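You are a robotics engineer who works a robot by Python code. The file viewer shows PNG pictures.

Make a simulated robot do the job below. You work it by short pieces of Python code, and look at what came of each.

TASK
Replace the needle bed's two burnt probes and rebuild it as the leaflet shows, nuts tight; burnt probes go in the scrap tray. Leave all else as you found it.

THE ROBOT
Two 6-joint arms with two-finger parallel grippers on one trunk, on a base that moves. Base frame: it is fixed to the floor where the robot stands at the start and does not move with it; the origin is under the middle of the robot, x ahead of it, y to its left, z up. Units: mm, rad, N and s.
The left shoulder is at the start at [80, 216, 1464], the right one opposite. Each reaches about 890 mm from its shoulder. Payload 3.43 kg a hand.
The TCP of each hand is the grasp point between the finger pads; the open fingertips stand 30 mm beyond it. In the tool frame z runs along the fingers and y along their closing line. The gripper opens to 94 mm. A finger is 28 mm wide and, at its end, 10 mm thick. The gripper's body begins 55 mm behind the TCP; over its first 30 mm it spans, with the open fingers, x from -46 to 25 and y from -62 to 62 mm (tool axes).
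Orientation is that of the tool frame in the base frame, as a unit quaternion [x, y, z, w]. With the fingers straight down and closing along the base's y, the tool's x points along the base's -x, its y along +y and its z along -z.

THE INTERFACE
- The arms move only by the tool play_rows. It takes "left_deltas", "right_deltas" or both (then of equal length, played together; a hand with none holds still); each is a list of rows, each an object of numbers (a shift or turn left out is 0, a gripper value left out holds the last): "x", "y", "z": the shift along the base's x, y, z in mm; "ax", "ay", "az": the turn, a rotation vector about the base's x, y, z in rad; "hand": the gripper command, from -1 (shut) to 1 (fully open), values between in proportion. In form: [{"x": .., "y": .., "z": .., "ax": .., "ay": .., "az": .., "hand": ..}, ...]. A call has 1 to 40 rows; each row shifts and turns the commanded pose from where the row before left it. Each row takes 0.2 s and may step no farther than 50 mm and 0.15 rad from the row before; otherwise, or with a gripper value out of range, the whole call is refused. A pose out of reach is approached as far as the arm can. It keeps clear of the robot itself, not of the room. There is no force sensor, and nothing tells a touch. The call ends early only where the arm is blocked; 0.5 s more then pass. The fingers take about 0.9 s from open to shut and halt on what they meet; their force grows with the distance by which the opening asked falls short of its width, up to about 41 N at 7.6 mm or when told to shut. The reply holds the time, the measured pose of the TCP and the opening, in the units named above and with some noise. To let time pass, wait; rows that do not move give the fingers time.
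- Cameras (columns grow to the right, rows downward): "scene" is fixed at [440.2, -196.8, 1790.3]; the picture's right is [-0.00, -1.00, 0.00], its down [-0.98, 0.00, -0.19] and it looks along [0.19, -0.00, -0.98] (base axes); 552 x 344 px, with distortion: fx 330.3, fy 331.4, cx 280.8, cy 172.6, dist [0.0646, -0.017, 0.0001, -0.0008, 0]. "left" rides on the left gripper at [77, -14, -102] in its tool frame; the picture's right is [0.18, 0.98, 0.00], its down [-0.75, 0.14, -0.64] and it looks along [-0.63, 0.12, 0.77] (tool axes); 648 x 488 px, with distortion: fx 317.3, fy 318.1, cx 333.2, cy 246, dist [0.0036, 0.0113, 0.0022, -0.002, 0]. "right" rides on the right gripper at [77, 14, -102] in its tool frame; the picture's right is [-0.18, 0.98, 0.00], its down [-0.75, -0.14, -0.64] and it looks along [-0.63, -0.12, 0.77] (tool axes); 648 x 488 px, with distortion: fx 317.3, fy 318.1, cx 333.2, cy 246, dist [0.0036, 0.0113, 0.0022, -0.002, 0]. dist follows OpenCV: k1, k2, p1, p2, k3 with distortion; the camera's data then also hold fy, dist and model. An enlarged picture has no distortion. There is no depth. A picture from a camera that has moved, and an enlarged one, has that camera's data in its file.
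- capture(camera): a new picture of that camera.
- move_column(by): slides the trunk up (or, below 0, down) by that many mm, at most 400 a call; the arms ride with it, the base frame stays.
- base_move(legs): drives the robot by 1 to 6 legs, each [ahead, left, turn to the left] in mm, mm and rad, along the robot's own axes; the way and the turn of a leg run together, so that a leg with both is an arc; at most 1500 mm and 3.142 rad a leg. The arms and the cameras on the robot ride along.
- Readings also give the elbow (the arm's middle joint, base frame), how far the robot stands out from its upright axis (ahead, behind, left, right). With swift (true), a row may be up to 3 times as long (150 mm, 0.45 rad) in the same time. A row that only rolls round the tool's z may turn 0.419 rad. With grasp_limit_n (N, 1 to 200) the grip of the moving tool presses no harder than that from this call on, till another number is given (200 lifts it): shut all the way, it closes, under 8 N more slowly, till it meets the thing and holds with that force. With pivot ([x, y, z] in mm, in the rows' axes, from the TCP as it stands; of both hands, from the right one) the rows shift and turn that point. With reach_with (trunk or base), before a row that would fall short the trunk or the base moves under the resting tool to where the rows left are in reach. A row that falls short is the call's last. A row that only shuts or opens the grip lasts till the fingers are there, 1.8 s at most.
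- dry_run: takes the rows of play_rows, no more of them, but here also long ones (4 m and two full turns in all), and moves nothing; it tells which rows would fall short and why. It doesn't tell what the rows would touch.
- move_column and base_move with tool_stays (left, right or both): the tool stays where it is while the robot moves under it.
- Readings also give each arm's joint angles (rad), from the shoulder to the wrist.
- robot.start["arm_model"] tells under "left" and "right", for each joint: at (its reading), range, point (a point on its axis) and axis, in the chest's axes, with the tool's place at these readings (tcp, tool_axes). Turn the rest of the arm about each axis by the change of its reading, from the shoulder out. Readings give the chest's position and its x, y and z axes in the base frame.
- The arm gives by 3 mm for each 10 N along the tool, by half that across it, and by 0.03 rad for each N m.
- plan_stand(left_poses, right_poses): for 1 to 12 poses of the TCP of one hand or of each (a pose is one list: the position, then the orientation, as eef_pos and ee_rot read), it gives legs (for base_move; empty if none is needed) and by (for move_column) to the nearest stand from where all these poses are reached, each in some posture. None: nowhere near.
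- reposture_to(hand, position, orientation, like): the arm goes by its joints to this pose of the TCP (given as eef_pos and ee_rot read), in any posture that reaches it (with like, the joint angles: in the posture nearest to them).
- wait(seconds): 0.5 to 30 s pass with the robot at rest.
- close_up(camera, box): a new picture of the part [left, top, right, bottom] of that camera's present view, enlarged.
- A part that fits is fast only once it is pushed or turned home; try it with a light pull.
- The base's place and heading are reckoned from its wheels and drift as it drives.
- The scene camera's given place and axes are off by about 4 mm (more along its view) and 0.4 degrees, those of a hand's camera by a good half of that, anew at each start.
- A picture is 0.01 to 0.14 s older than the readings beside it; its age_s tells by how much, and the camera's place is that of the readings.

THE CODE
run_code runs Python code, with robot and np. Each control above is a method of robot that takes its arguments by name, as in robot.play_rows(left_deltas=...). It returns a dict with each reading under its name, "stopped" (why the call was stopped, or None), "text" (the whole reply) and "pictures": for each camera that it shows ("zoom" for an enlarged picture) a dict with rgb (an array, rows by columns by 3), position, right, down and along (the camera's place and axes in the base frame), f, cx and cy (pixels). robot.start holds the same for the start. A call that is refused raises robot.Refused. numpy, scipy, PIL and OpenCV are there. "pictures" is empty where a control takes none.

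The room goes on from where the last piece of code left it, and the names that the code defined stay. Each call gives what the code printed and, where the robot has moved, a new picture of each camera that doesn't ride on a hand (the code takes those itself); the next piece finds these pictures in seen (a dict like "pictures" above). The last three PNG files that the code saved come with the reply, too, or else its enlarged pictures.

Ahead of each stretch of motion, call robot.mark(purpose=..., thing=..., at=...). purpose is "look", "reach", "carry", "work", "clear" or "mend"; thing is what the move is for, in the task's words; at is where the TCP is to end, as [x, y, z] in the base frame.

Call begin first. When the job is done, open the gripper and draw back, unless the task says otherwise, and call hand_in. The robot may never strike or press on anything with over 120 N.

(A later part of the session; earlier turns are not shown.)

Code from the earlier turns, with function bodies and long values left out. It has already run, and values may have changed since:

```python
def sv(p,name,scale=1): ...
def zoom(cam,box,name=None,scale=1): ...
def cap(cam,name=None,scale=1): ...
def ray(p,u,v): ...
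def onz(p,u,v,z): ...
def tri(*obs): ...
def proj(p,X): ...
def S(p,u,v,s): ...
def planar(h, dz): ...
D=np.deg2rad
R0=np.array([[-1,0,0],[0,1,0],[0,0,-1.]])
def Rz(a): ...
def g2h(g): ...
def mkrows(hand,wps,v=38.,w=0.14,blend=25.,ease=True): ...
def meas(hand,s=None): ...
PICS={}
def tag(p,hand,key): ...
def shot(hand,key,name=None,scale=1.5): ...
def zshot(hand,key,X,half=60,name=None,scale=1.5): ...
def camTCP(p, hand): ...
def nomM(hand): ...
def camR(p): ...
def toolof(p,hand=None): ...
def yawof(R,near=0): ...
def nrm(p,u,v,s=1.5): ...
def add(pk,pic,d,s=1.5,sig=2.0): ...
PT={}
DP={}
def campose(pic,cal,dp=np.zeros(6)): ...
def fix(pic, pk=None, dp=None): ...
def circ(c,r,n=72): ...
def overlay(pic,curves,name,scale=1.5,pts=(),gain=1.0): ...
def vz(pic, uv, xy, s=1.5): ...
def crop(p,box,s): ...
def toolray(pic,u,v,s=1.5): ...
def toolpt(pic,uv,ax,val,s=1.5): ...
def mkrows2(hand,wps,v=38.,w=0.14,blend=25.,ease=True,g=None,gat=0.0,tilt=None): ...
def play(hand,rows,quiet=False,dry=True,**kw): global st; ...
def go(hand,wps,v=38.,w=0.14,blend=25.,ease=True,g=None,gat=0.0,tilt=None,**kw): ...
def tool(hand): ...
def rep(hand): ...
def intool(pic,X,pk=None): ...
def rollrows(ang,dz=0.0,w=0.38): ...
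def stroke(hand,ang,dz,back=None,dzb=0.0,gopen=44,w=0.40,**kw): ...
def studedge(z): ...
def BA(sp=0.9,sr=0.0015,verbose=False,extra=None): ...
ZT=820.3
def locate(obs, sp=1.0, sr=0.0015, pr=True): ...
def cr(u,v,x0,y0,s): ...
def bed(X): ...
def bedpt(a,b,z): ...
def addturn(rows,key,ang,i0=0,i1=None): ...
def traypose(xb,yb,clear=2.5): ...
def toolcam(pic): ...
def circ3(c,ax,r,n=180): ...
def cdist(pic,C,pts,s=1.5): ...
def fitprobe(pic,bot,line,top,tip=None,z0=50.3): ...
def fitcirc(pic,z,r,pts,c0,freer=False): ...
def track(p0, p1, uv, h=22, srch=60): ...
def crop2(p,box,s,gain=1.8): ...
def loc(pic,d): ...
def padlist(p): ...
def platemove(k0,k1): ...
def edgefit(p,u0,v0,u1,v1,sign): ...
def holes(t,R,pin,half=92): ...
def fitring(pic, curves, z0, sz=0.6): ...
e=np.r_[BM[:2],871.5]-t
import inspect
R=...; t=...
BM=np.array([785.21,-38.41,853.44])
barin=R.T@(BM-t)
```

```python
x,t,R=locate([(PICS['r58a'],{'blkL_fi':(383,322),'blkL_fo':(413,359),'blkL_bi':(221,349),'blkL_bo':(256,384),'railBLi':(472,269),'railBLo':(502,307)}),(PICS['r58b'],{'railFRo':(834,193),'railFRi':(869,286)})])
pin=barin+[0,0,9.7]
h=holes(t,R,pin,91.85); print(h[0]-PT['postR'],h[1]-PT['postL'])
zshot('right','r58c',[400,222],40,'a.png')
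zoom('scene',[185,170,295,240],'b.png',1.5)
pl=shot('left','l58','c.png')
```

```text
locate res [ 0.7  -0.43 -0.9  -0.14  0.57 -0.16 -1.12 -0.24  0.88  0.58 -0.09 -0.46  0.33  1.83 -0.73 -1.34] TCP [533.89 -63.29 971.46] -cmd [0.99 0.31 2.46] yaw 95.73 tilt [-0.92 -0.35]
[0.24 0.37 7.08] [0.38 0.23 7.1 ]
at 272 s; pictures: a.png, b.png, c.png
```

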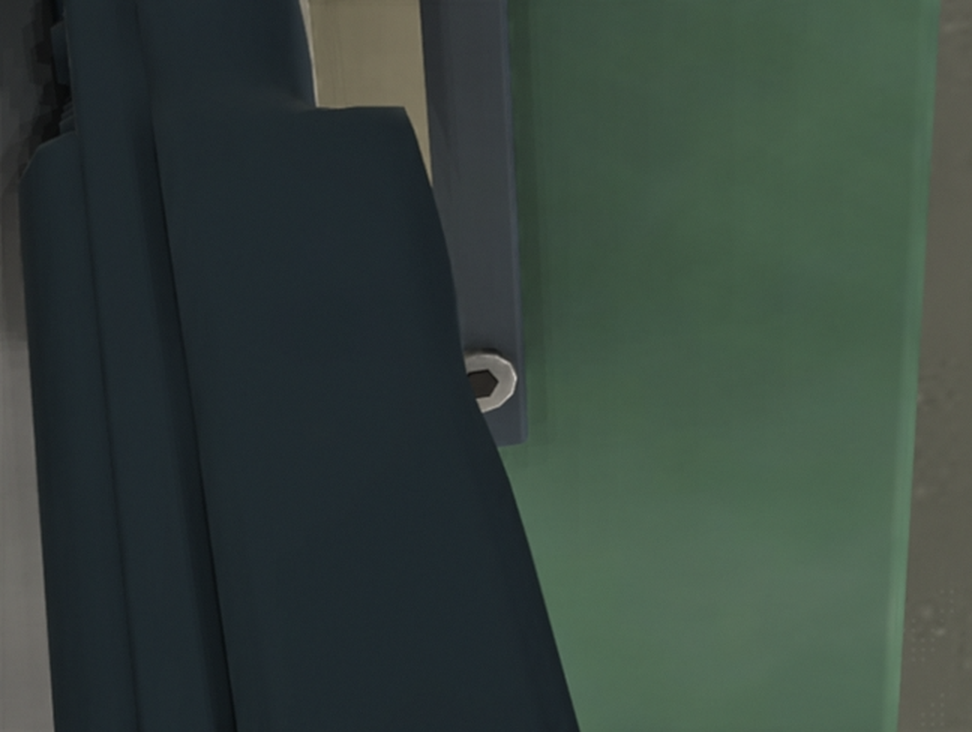

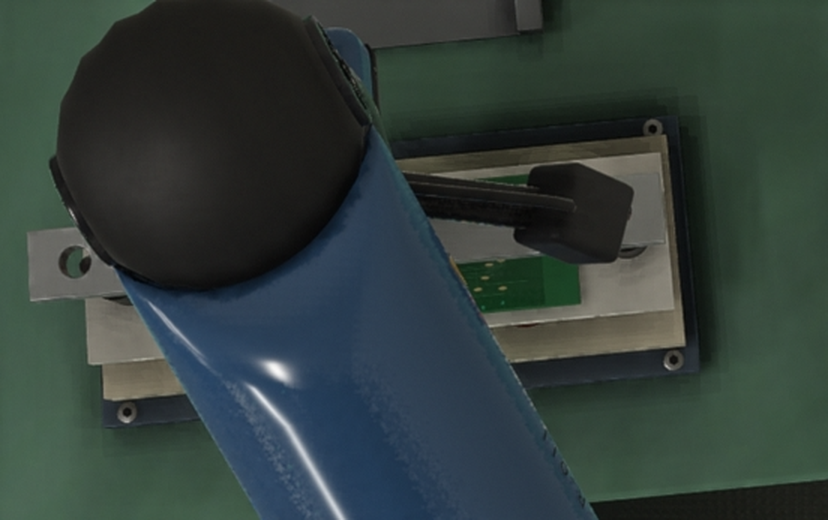

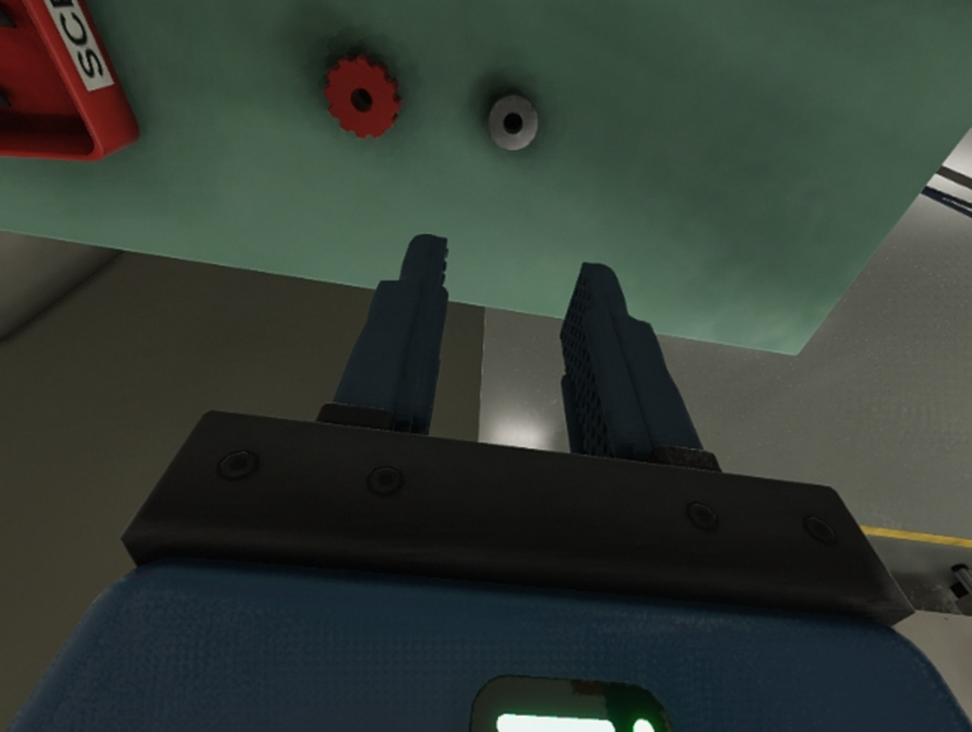

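```python
robot.mark(purpose='carry',thing='bar',at=[533.6,-63.6,929.4])
go('right',[dict(p=[532.7,-63.75,941])],v=8)
p=shot('right','r59','a.png')
zshot('right','r59a',[110,200],75,'b.png'); zshot('right','r59b',[110,55],55,'c.png')
print(tool('right'))
```

```text
right t=273.2 cmd [532.7  -63.75 941.  ] yaw 96.06 | cam-cmd [0.48 1.45 1.94] dyaw -0.22 tilt [1.44 0.44] | eef-cmd [ 0.4  -0.55  2.1 ] -0.31 gap 23.3 q [-0.522, -0.134, 0.0, 1.976, 0.0, -1.84, -1.15] chest 1462.9
(array([533.18, -62.3 , 942.94]), np.float64(1.6727168215615957), array([[ 0.1 , -0.99,  0.  ],
       [-0.99, -0.1 ,  0.  ],
       [-0.  , -0.  , -1.  ]]))
at 273 s; pictures: scene, a.png, b.png, c.png
```

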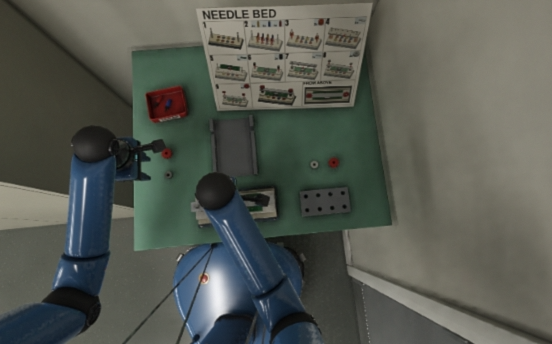

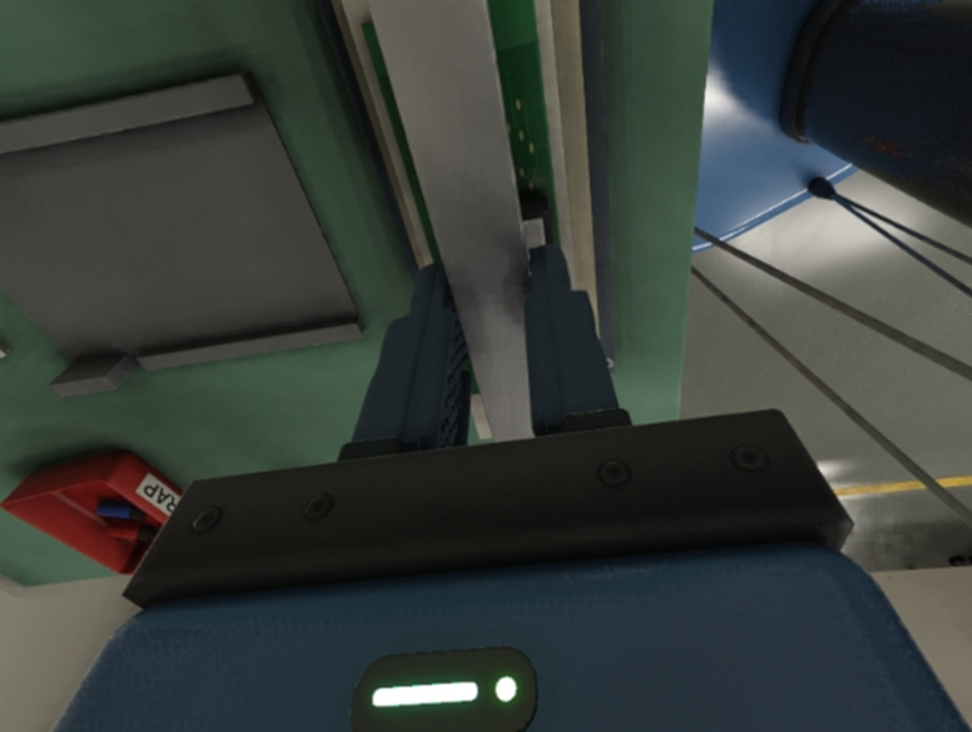

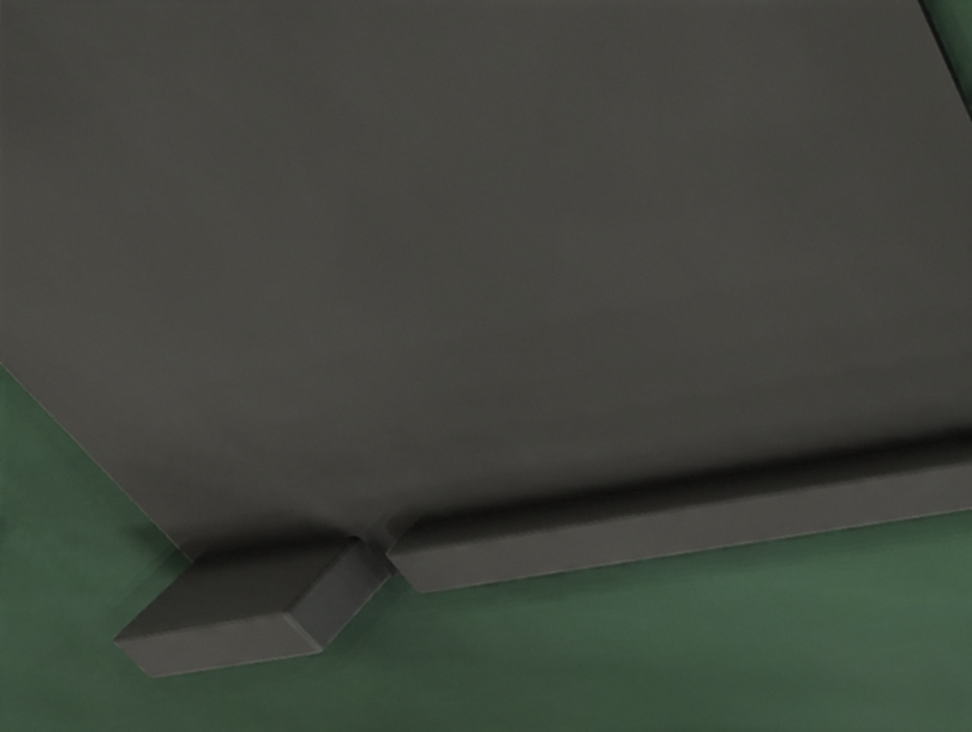

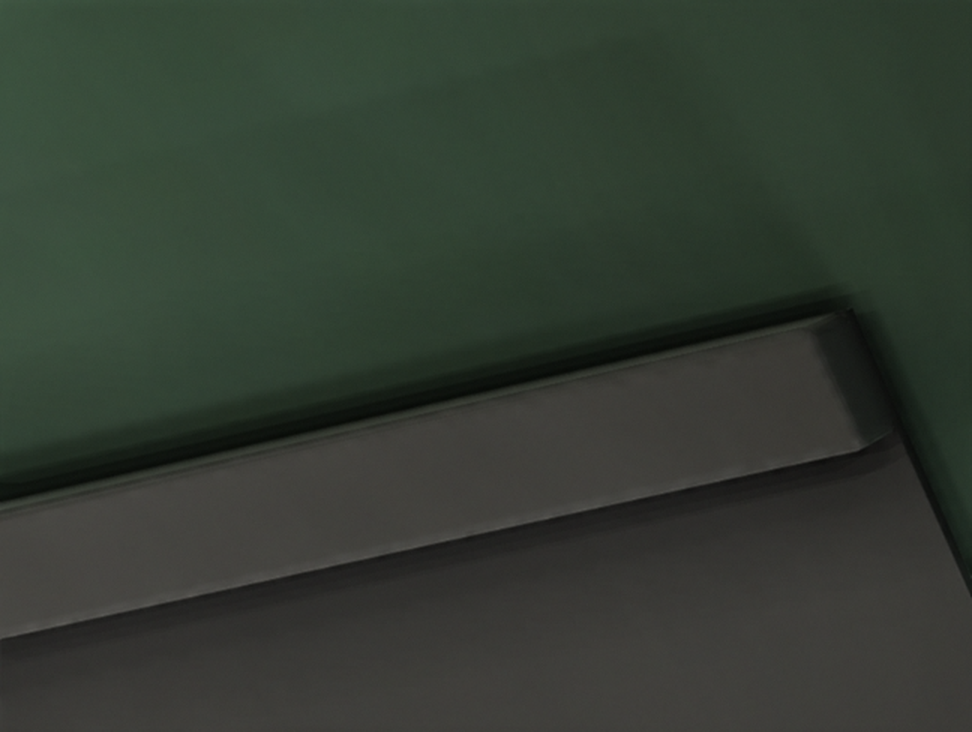

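```python
x,t,R=locate([(PICS['r59a'],{'blkL_fi':(283,612),'blkL_fo':(322,651),'blkL_bi':(113,639),'blkL_bo':(153,677),'railBLi':(387,553),'railBLo':(422,592)}),(PICS['r59b'],{'railFRo':(808,322),'railFRi':(858,452)})])
h=holes(t,R,pin,91.85); print(h[0]-PT['postR'],h[1]-PT['postL'])
zoom('scene',[185,170,295,240],'b.png',1.5)
```

```text
locate res [ 2.32  0.02 -1.73 -0.03  0.62  0.58 -1.14 -0.67  0.24  0.55 -1.28 -0.53  0.29  1.94  0.14 -2.13] TCP [533.31 -63.07 942.63] -cmd [0.61 0.68 1.63] yaw 95.76 tilt [1.75 0.67]
[ -0.22   0.62 -21.81] [ -0.16   0.47 -21.66]
at 273 s; pictures: b.png
```

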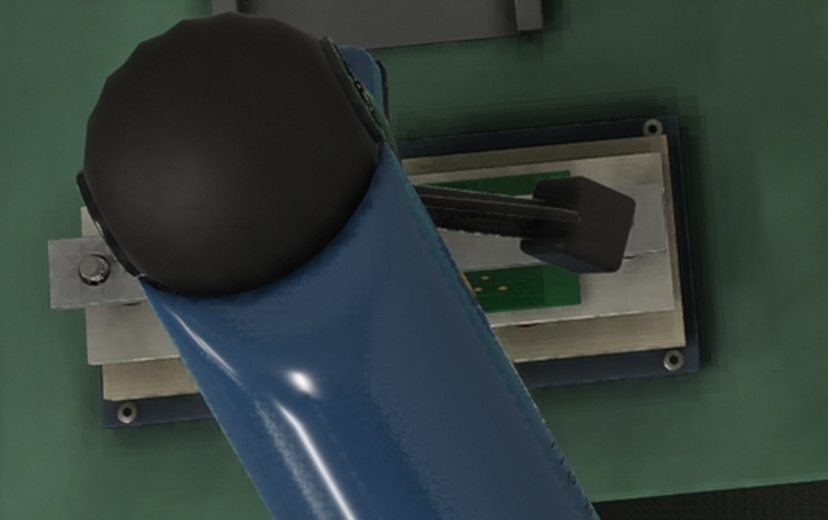

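```python
go('right',[dict(p=[532.8,-64.05,927.6])],v=5)
p=shot('right','r60','a.png')
zshot('right','r60a',[110,220],75,'b.png'); zshot('right','r60b',[110,55],55,'c.png')
print(tool('right'))
```

```text
right t=274.3 cmd [532.8  -64.05 927.6 ] yaw 96.06 | cam-cmd [0.66 0.21 0.74] dyaw -0.27 tilt [-1.35 -1.94] | eef-cmd [ 0.4  -0.35  2.9 ] -0.31 gap 23.3 q [-0.524, -0.14, 0.0, 1.937, -0.002, -1.799, -1.148] chest 1463.1
(array([533.46, -63.84, 928.34]), np.float64(1.6719054044624224), array([[ 0.1 , -0.99, -0.  ],
       [-0.99, -0.1 , -0.  ],
       [ 0.  ,  0.  , -1.  ]]))
at 274 s; pictures: scene, a.png, b.png, c.png
```

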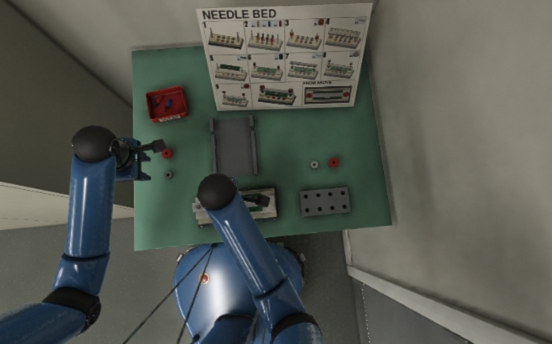

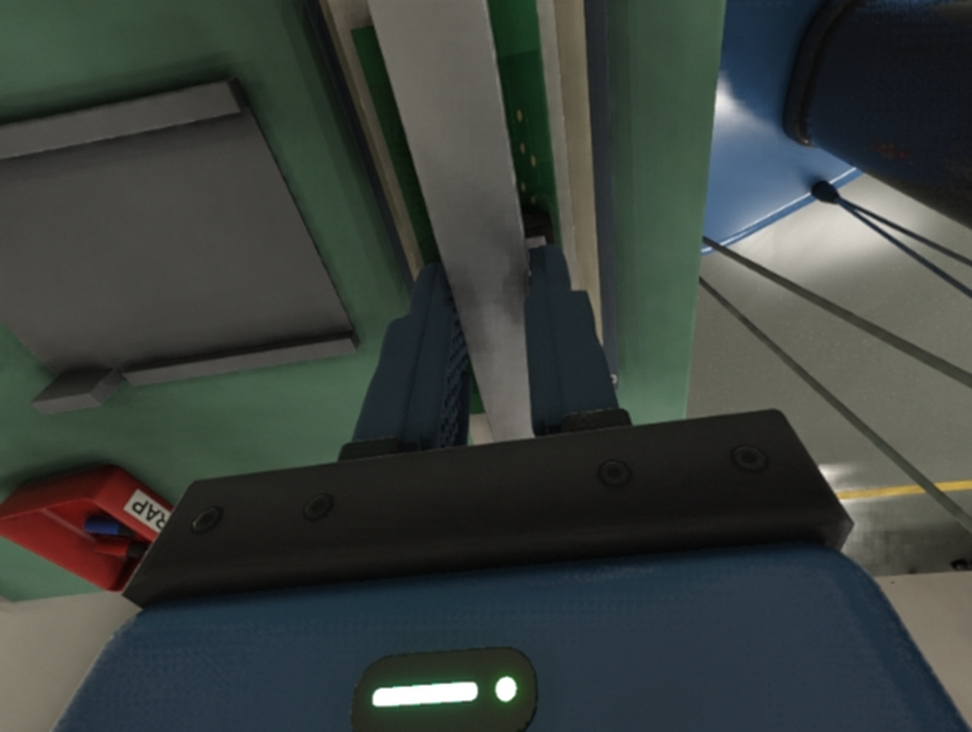

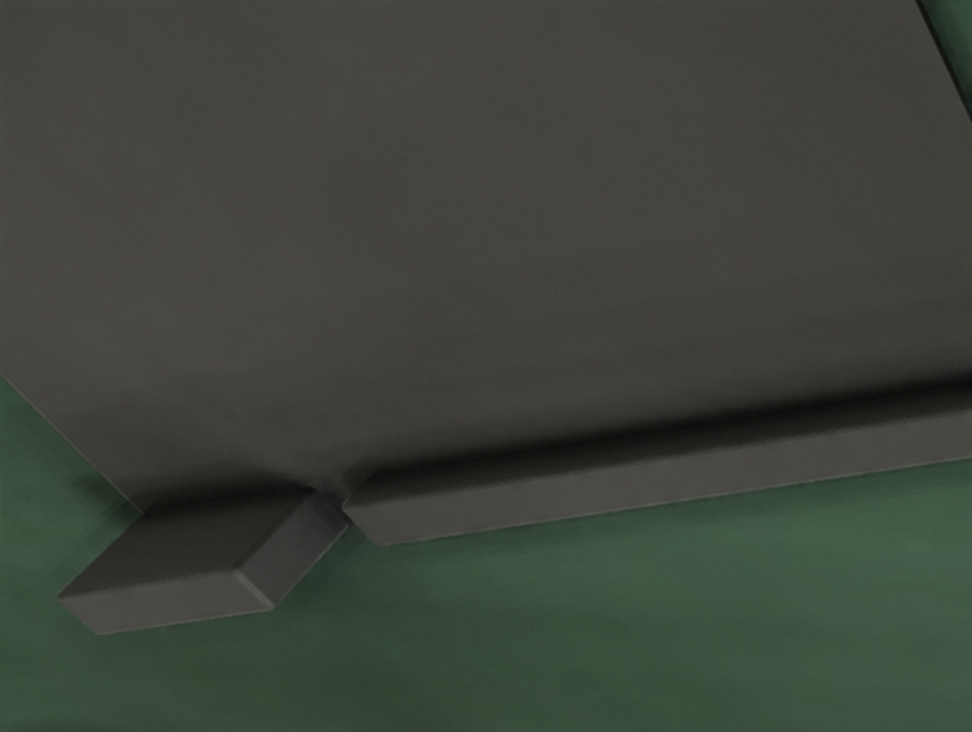

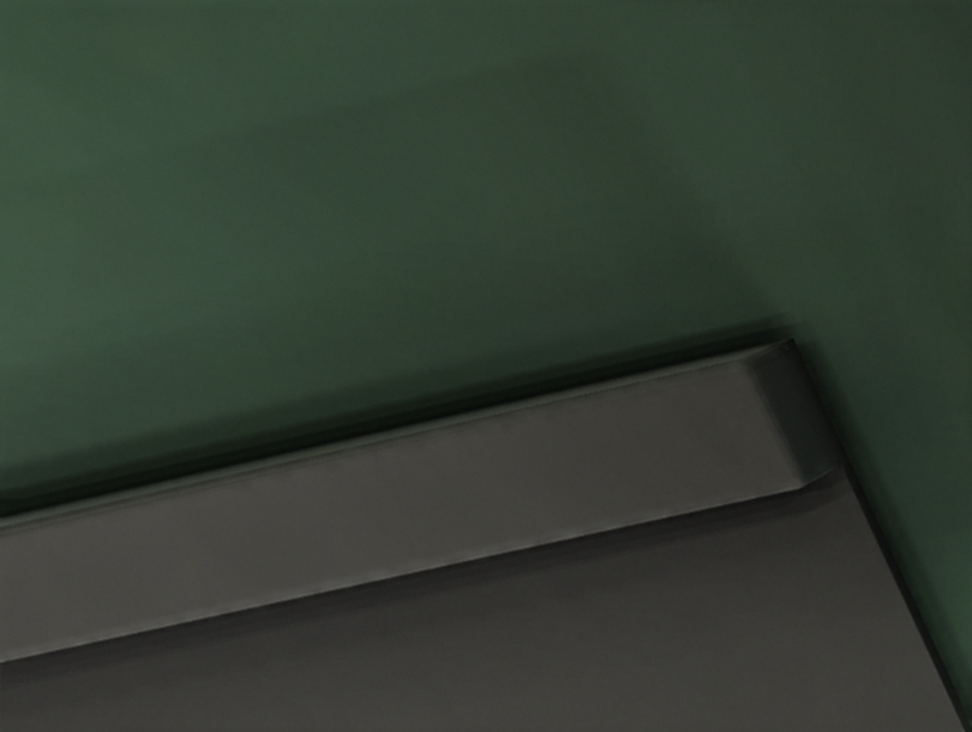

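```python
x,t,R=locate([(PICS['r60a'],{'blkL_fi':(236,569),'blkL_fo':(274,608),'blkL_bi':(57,598),'blkL_bo':(98,635),'railBLi':(343,508),'railBLo':(379,546)}),(PICS['r60b'],{'railFRo':(741,357),'railFRi':(801,488)})])
h=holes(t,R,barin,91.85); print(h[0],h[1])
z=zoom('scene',[295,145,355,185],'a.png',1.5); PICS['s61']=z
z=zoom('scene',[185,170,295,240],'b.png',1.5)
zshot('left','l61',[300,72],65,'c.png')
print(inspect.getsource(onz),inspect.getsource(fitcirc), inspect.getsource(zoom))
```

```text
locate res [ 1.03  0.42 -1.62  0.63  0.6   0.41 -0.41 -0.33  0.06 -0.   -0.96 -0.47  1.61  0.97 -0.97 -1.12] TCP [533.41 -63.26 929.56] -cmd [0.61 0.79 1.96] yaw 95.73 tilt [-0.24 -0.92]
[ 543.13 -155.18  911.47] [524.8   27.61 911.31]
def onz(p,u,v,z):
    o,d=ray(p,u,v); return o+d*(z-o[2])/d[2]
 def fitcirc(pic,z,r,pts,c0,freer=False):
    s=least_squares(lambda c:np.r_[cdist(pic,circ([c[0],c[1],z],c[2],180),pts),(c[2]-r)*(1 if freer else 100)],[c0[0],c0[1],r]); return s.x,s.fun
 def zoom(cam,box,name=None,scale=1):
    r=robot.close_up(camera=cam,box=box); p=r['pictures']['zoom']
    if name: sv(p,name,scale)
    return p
at 274 s; pictures: a.png, b.png, c.png
```

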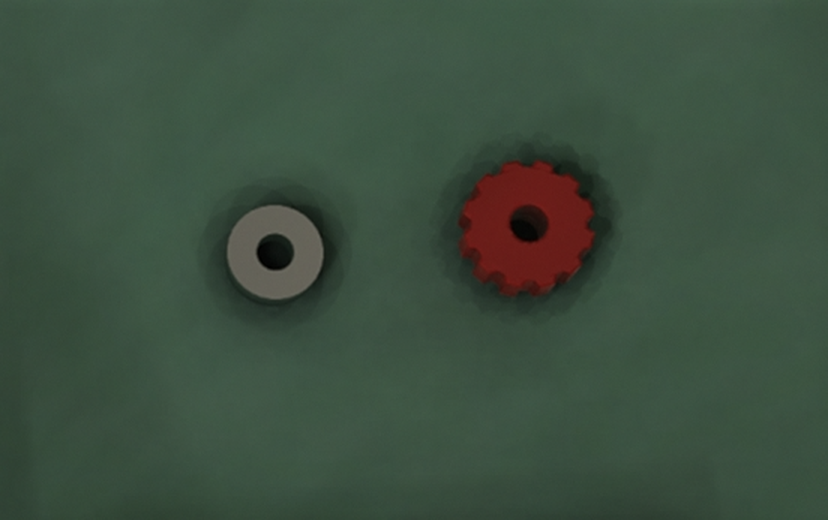

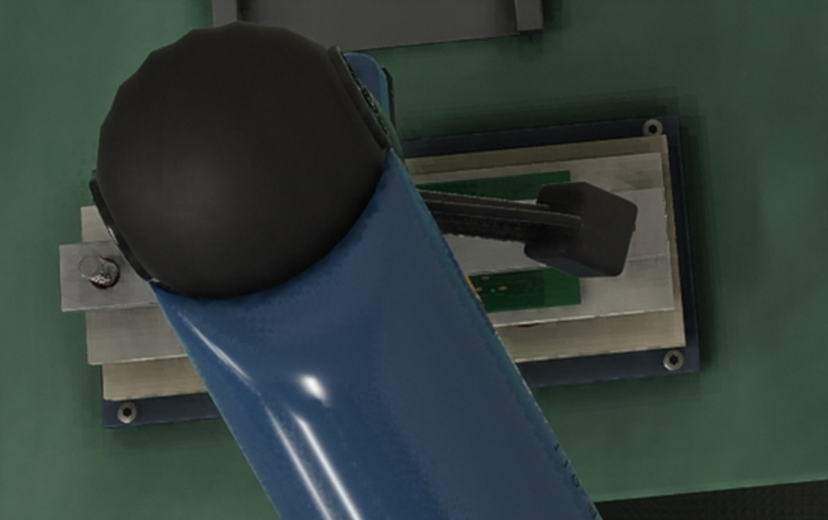

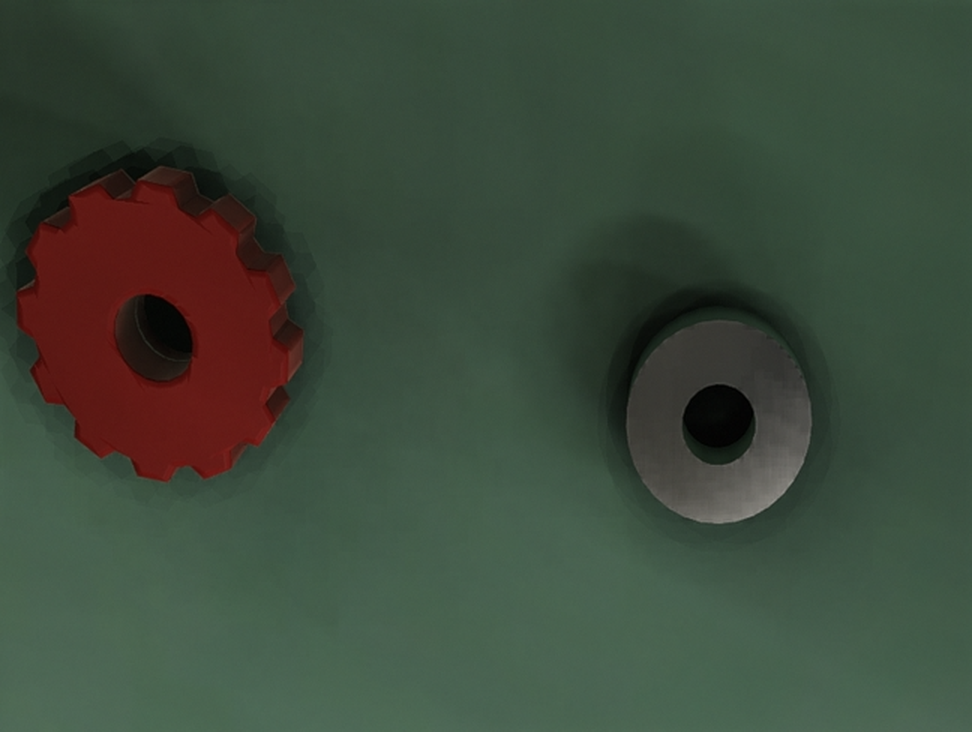

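```python
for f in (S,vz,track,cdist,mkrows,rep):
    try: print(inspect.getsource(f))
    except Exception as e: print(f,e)
q=fix(PICS['l61'])
def c15(u,v): return ((u+0.5)/1.5-0.5,(v+0.5)/1.5-0.5)
print('left washer',onz(q,*c15(719,424),ZT+8),'left nut',onz(q,*c15(153,338),ZT+14))
q=PICS['s61']
print('right washer',onz(q,*c15(275,252),ZT+8),'right nut',onz(q,*c15(528,223),ZT+14))
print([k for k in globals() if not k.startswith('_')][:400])
```

```text
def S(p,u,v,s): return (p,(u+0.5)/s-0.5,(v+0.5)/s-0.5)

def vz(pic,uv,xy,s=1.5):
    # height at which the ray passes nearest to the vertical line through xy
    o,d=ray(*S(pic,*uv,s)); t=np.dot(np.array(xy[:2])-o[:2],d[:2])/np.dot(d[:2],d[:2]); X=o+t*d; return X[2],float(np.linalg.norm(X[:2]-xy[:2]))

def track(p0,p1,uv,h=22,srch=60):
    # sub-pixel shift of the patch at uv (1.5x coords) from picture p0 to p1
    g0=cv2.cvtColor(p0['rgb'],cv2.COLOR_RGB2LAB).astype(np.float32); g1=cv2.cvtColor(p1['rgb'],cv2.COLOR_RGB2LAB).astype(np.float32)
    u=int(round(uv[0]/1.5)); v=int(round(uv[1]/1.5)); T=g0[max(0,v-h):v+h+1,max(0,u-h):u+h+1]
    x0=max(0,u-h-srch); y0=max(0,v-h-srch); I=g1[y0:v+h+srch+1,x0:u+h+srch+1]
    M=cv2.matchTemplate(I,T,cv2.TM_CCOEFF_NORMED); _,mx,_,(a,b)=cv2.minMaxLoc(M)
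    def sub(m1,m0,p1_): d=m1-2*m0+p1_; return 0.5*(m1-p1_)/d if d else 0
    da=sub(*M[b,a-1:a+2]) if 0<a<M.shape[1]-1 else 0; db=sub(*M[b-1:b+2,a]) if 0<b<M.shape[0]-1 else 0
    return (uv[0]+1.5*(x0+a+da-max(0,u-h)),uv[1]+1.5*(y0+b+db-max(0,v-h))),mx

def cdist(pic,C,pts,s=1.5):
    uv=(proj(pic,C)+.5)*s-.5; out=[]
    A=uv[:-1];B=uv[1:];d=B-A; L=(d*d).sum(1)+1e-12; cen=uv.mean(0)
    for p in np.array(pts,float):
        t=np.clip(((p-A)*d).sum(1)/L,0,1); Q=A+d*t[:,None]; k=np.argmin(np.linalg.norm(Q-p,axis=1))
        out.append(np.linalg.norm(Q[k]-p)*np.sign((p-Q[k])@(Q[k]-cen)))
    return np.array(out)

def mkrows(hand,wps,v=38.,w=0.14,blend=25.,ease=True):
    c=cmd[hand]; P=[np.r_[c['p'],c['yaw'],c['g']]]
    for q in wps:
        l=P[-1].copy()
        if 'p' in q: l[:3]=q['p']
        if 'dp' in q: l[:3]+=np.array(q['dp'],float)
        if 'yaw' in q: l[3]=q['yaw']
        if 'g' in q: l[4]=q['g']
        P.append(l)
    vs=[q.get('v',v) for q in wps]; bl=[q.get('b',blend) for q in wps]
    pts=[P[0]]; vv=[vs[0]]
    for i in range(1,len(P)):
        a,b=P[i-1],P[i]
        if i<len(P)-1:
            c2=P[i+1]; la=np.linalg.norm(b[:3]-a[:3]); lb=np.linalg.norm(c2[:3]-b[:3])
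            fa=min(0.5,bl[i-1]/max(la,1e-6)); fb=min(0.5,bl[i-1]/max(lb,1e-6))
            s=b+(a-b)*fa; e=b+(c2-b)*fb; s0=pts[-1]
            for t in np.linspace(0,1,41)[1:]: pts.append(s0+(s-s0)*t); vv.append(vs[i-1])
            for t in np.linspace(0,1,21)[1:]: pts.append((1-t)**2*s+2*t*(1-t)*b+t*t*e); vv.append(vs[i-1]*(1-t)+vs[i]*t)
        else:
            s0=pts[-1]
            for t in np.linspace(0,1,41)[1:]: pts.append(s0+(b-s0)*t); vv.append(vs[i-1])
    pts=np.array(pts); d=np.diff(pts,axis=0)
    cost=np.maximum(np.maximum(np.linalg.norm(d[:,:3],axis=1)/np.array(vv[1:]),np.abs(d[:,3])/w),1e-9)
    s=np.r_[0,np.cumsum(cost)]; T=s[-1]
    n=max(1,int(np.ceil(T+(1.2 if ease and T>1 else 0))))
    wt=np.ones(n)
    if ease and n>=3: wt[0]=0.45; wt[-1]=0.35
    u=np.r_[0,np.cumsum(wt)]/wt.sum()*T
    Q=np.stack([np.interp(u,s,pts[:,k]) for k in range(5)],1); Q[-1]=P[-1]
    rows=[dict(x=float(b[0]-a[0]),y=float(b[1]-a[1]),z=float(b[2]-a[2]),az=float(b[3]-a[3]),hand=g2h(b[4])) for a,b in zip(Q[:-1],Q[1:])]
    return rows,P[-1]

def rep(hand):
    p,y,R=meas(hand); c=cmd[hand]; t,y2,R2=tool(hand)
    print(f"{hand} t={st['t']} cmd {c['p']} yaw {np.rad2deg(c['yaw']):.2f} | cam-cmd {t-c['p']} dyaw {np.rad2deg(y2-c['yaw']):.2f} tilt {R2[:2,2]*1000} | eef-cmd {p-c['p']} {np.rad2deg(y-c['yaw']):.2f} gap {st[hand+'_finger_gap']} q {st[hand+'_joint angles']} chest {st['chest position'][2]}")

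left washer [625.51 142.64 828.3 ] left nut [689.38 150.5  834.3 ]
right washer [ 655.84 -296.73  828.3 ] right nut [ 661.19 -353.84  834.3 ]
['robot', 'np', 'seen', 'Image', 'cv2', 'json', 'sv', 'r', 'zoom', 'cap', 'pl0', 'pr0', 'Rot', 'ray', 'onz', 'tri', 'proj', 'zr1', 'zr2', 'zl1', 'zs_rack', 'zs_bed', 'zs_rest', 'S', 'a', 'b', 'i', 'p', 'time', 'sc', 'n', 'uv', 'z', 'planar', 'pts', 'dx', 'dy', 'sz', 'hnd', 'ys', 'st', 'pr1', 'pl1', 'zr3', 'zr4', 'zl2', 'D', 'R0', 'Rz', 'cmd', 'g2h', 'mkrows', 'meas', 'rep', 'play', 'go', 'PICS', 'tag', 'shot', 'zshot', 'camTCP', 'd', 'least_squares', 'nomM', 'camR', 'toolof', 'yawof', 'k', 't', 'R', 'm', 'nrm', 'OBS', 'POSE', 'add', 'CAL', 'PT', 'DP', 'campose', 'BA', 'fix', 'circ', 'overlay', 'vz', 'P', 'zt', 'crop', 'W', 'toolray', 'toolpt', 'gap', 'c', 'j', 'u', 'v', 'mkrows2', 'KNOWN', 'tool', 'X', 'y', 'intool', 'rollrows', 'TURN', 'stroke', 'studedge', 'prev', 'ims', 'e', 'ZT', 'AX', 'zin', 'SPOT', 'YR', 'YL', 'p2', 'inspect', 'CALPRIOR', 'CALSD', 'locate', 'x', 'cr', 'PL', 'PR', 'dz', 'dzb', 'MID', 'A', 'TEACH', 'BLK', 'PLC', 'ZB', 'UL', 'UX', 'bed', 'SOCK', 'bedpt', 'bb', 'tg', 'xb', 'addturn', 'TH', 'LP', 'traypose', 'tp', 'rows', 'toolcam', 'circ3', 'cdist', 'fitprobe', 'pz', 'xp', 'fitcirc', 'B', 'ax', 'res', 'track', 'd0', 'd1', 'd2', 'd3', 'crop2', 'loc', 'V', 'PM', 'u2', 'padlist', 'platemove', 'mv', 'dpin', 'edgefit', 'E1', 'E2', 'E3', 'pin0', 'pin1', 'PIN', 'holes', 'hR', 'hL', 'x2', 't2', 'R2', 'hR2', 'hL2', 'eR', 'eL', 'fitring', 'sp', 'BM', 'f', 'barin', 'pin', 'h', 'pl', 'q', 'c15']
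at 274 s; pictures: none, as the robot has not moved
```

```python
robot.mark(purpose='clear',thing='bar',at=[533,-64,975])
play('right',[dict(hand=g2h(40))],quiet=True)
robot.mark(purpose='reach',thing='right washer',at=[660,-290,852.5])
go('right',[dict(p=[532.8,-64.05,978],b=18),dict(p=[610,-205,978],b=30),dict(p=[659.5,-290,915],yaw=D(95.7),b=20),dict(p=[659.5,-290,880])])
p=shot('right','r62','a.png')
zshot('right','r62a',[330,150],90,'b.png')
zoom('scene',[185,170,295,240],'c.png',1.5)
print(tool('right'))
```

```text
right t=277.9 cmd [ 659.5 -290.   880. ] yaw 95.70 | cam-cmd [-0.26  3.1   0.7 ] dyaw 0.12 tilt [-1.14 -2.51] | eef-cmd [0.5 1.3 1.9] 0.21 gap 40.1 q [0.183, 0.113, 0.0, 1.51, -0.002, -1.623, -1.855] chest 1463.9
(array([ 659.24, -286.9 ,  880.7 ]), np.float64(1.6724190620841746), array([[ 0.1 , -0.99, -0.  ],
       [-0.99, -0.1 , -0.  ],
       [ 0.  ,  0.  , -1.  ]]))
at 278 s; pictures: scene, a.png, b.png, c.png
```

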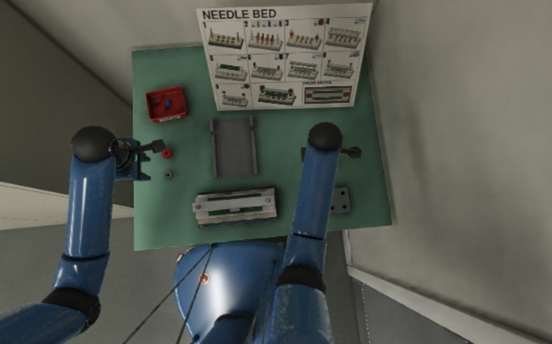

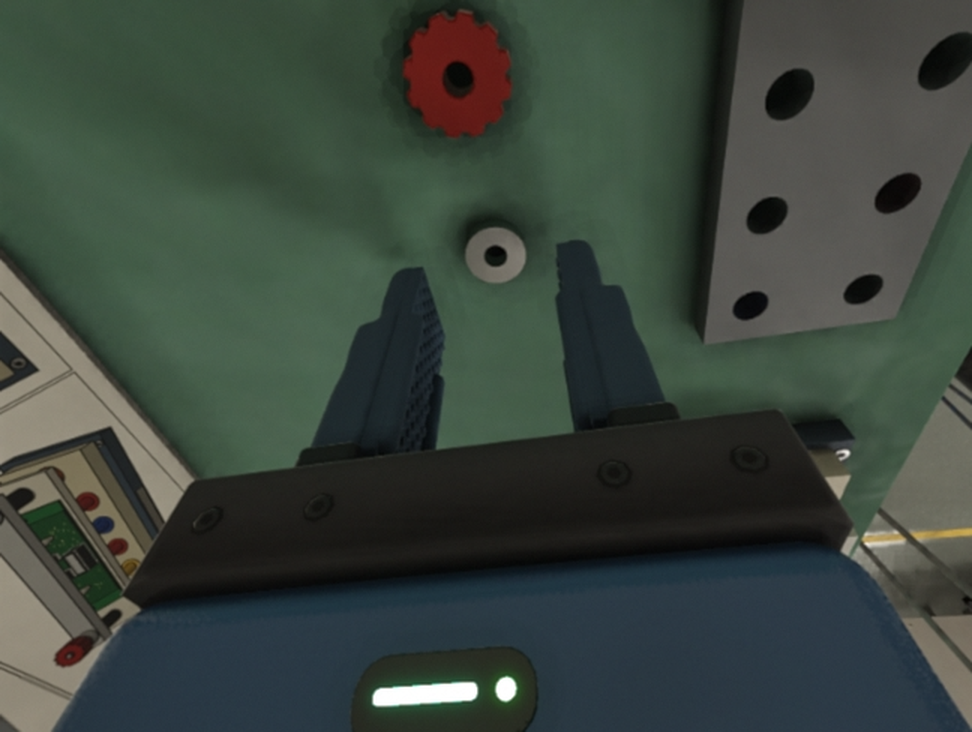

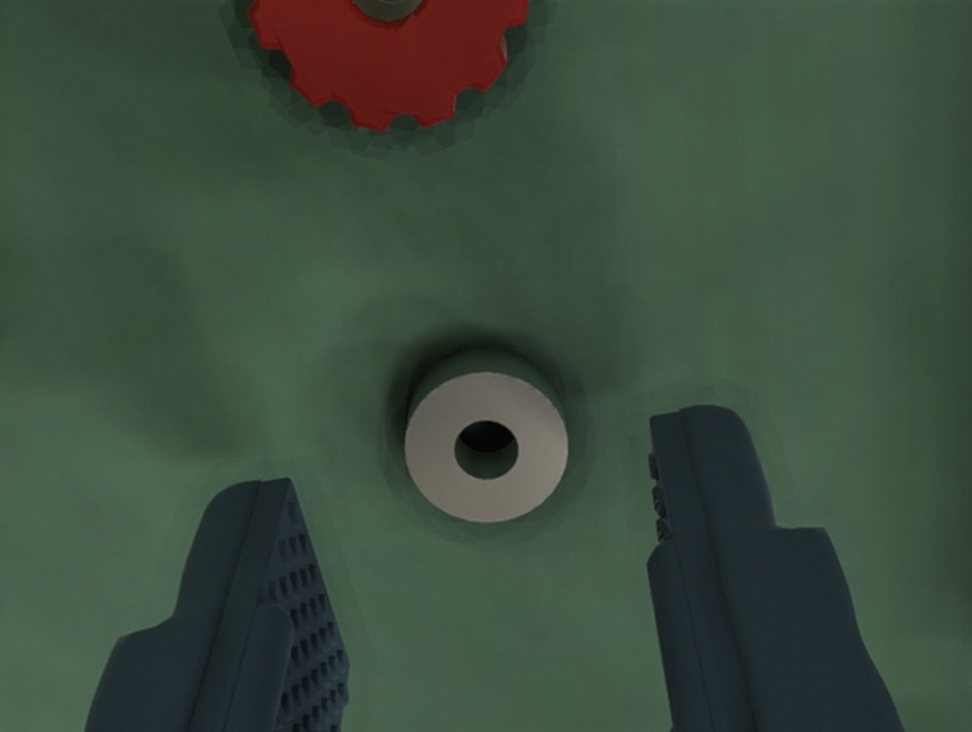

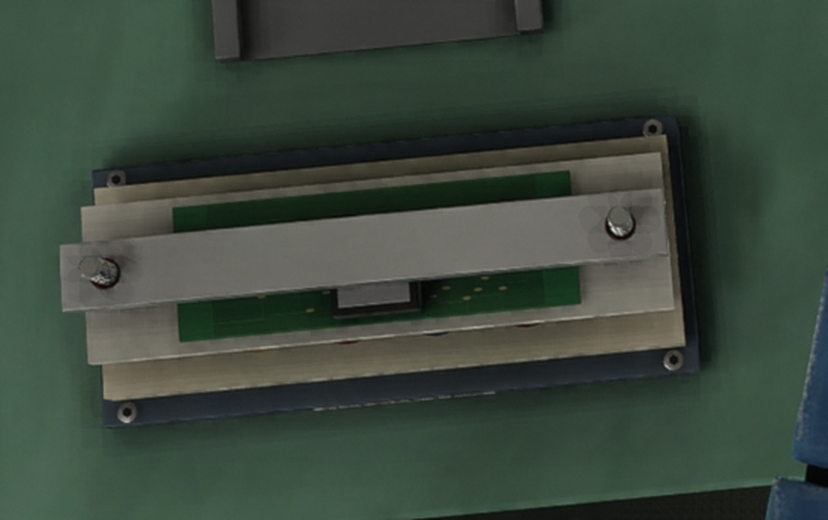

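```python
x,t,R=locate([(PICS['r62'],{'Hb2':(767,215),'Hb3':(789,94),'Hf1':(863,289),'kBL':(704,343),'kFL':(897,319)})])
q=fix(PICS['r62a'],dp=x)
c,res=fitcirc(q,ZT+8.1,11,[(405,447),(568,447),(486,372),(487,522),(428,501),(546,499),(430,393),(544,393)],(660,-290),True); print(c,res)
WR=c[:2]
q=fix(PICS['r62'],dp=x); print('nut',onz(q,*c15(458,77),ZT+14))
print('washer in tool',R.T@(np.r_[WR,ZT]-t))
```

```text
locate res [-0.04 -0.15  0.25 -0.28  0.34  0.28  0.02  0.83 -0.57 -0.11] TCP [ 659.16 -286.61  881.22] -cmd [-0.34  3.39  1.22] yaw 95.81 tilt [-1.21 -2.45]
[ 659.67 -288.43   10.95] [-0.35 -0.34 -0.04 -0.48  1.04 -0.14 -0.39  0.72 -0.05]
nut [ 665.06 -345.74  834.3 ]
washer in tool [ 1.72 -0.41 60.92]
at 278 s; pictures: none, as the robot has not moved
```

```python
go('right',[dict(p=[659.8,-290.9,851.6])],v=14)
play('right',[dict(hand=-1)])
p=shot('right','r63','a.png')
zshot('right','r63a',[330,190],70,'b.png')
```

```text
right t=279.1 cmd [ 659.8 -290.9  851.6] yaw 95.70 | cam-cmd [-0.37  0.32 -0.41] dyaw 0.14 tilt [-1.   -1.38] | eef-cmd [ 0.1 -0.5 -0.2] 0.05 gap 40.1 q [0.188, 0.124, 0.0, 1.401, -0.002, -1.525, -1.861] chest 1463.9
right t=279.8 cmd [ 659.8 -290.9  851.6] yaw 95.70 | cam-cmd [0.65 0.89 0.24] dyaw -0.45 tilt [-0.75 -2.  ] | eef-cmd [ 0.2 -0.5 -0.6] -0.43 gap 20.6 q [0.188, 0.124, 0.0, 1.4, -0.002, -1.524, -1.852] chest 1463.9
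at 280 s; pictures: scene, a.png, b.png
```

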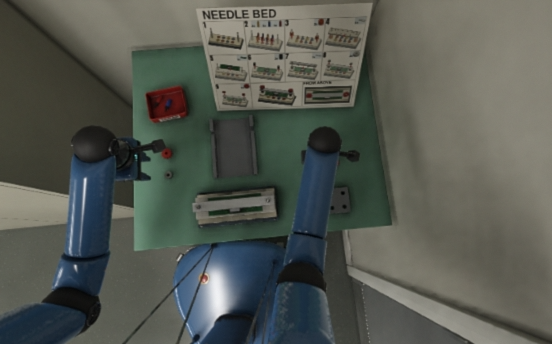

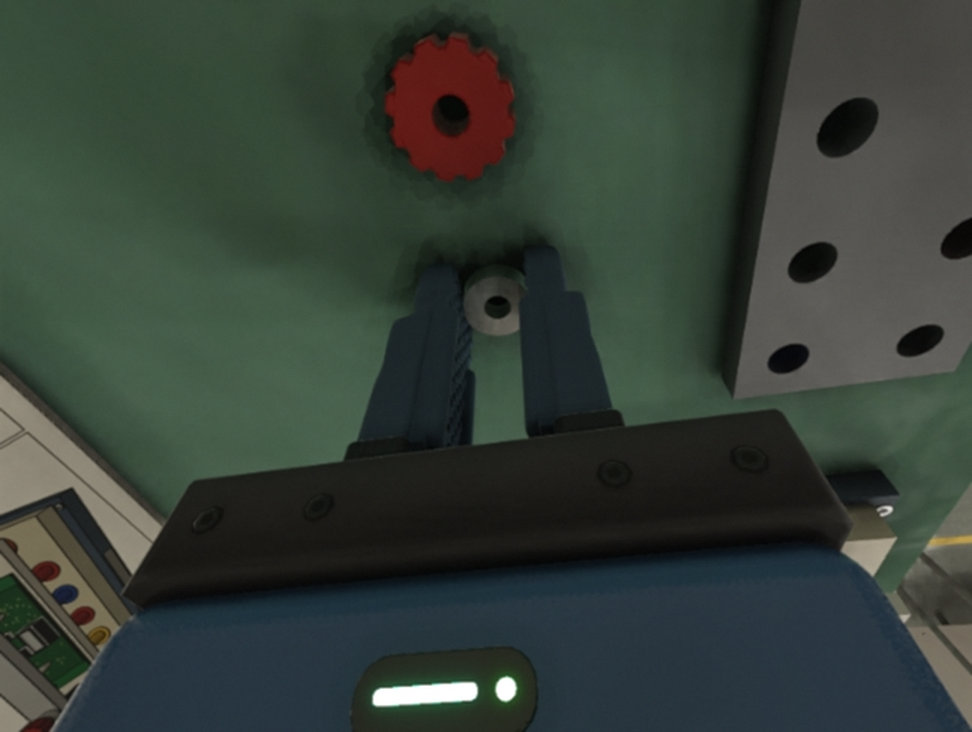

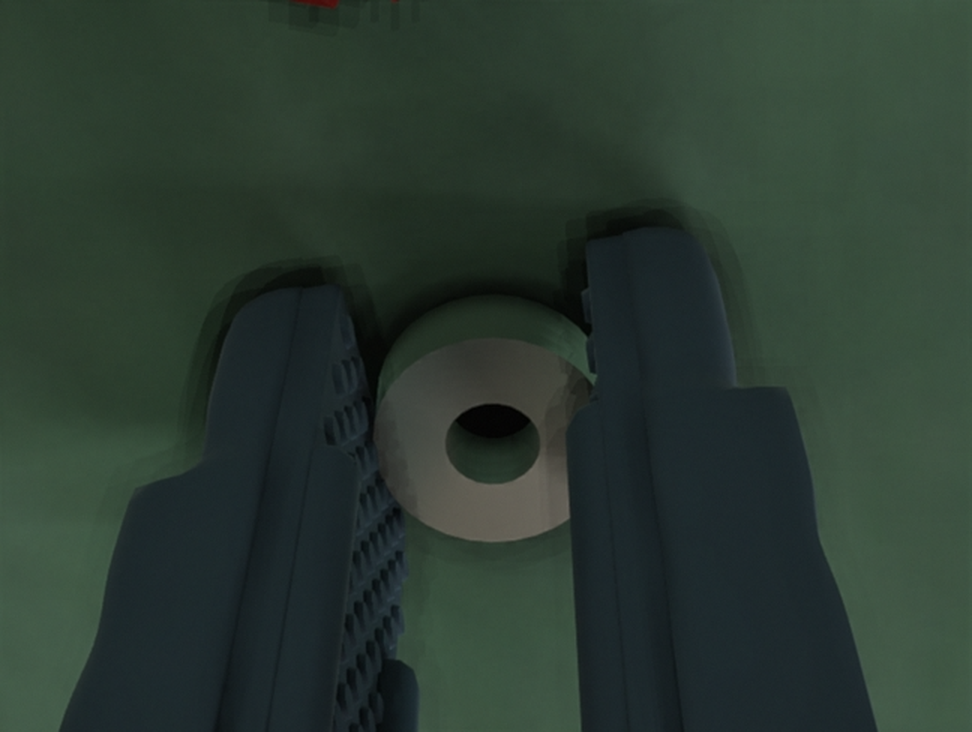

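```python
x,t,R=locate([(PICS['r63'],{'Hb2':(812,262),'Hb3':(848,127),'Hf1':(920,341),'kBL':(733,399),'kFL':(955,372)})])
z0=t[2]-ZT; print('z0',z0)
wr=fitring(PICS['r63a'],[(8.1,11,[(493,337),(374,440),(495,542),(560,524)]),(8.1,4.3,[(446,443),(540,443),(492,404),(492,484)]),(0,11,[(493,294),(420,318),(560,313)])],z0)
def aim(post,pin,yaw,z):
    R=Rz(yaw)@R0 if callable(Rz) else None
    return np.r_[post[:2]-(R@pin)[:2],z]
print(R0, aim(PT['postR'],wr,D(95.7),972))
```

```text
locate res [ 0.3   0.03 -0.4   0.38 -0.01 -0.07  0.5  -0.07 -0.03 -0.37] TCP [ 660.16 -289.65  851.62] -cmd [0.36 1.25 0.02] yaw 95.26 tilt [-0.65 -1.98]
z0 31.3164101883915
in tool [-1.29 -0.16 31.53] res [ 0.47 -0.4   0.03 -0.43  0.21 -0.11  0.1   0.12 -0.06 -0.51 -0.32  0.36]
[[-1.  0.  0.]
 [ 0.  1.  0.]
 [ 0.  0. -1.]] [ 543.33 -156.88  972.  ]
at 280 s; pictures: none, as the robot has not moved
```

```python
robot.mark(purpose='carry',thing='right washer',at=[543.3,-156.9,942.8])
go('right',[dict(p=[659.8,-290.9,895]),dict(p=[585,-205,980],b=35),dict(p=[545,-160,980],b=10),dict(p=[542.7,-157.1,971])])
p=shot('right','r64','a.png')
zshot('right','r64a',[330,190],70,'b.png')
```

```text
right t=281.9 cmd [ 542.7 -157.1  971. ] yaw 95.70 | cam-cmd [0.47 0.44 1.07] dyaw -0.31 tilt [-0.73 -1.67] | eef-cmd [ 0.8 -0.1  0.2] -0.43 gap 20.6 q [-0.211, -0.187, 0.0, 2.117, -0.002, -1.93, -1.452] chest 1463.9
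at 282 s; pictures: scene, a.png, b.png
```

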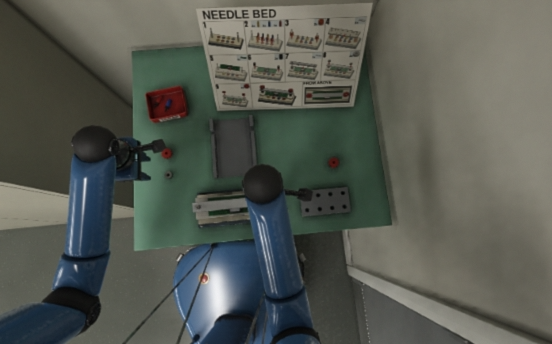

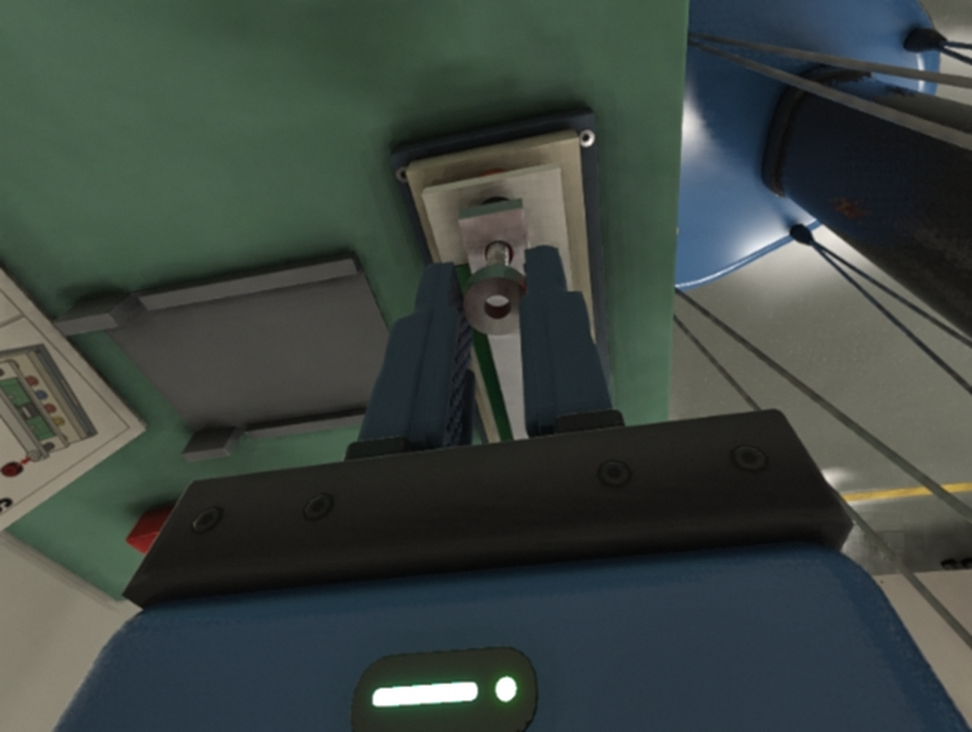

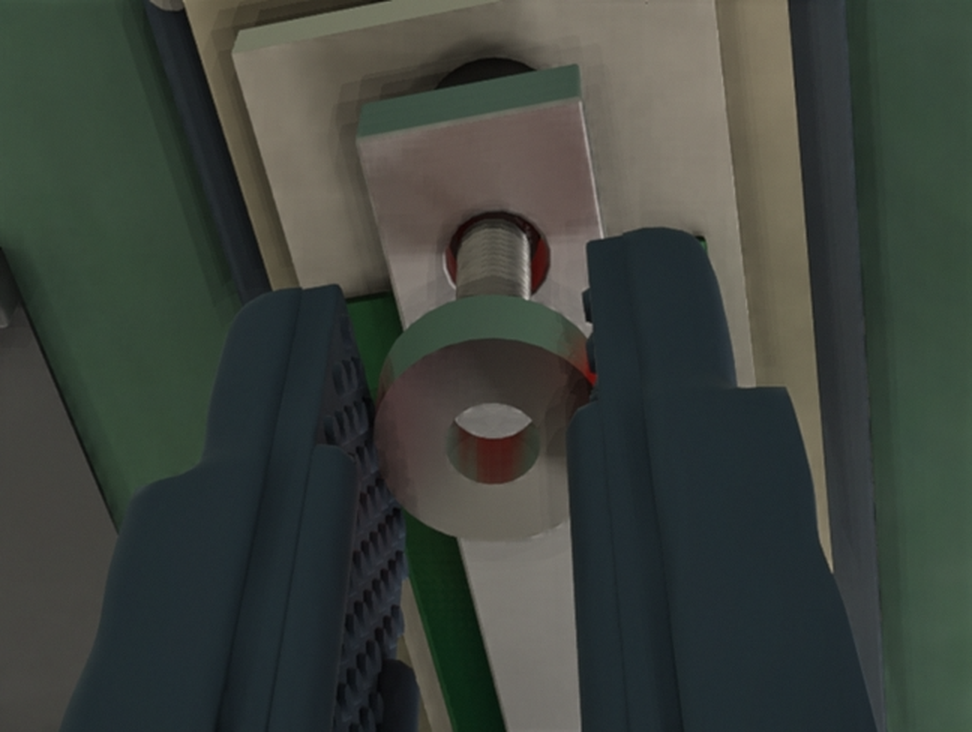

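```python
zshot('right','r64b',[330,115],60,'a.png')
```

```text
at 282 s; pictures: a.png
```

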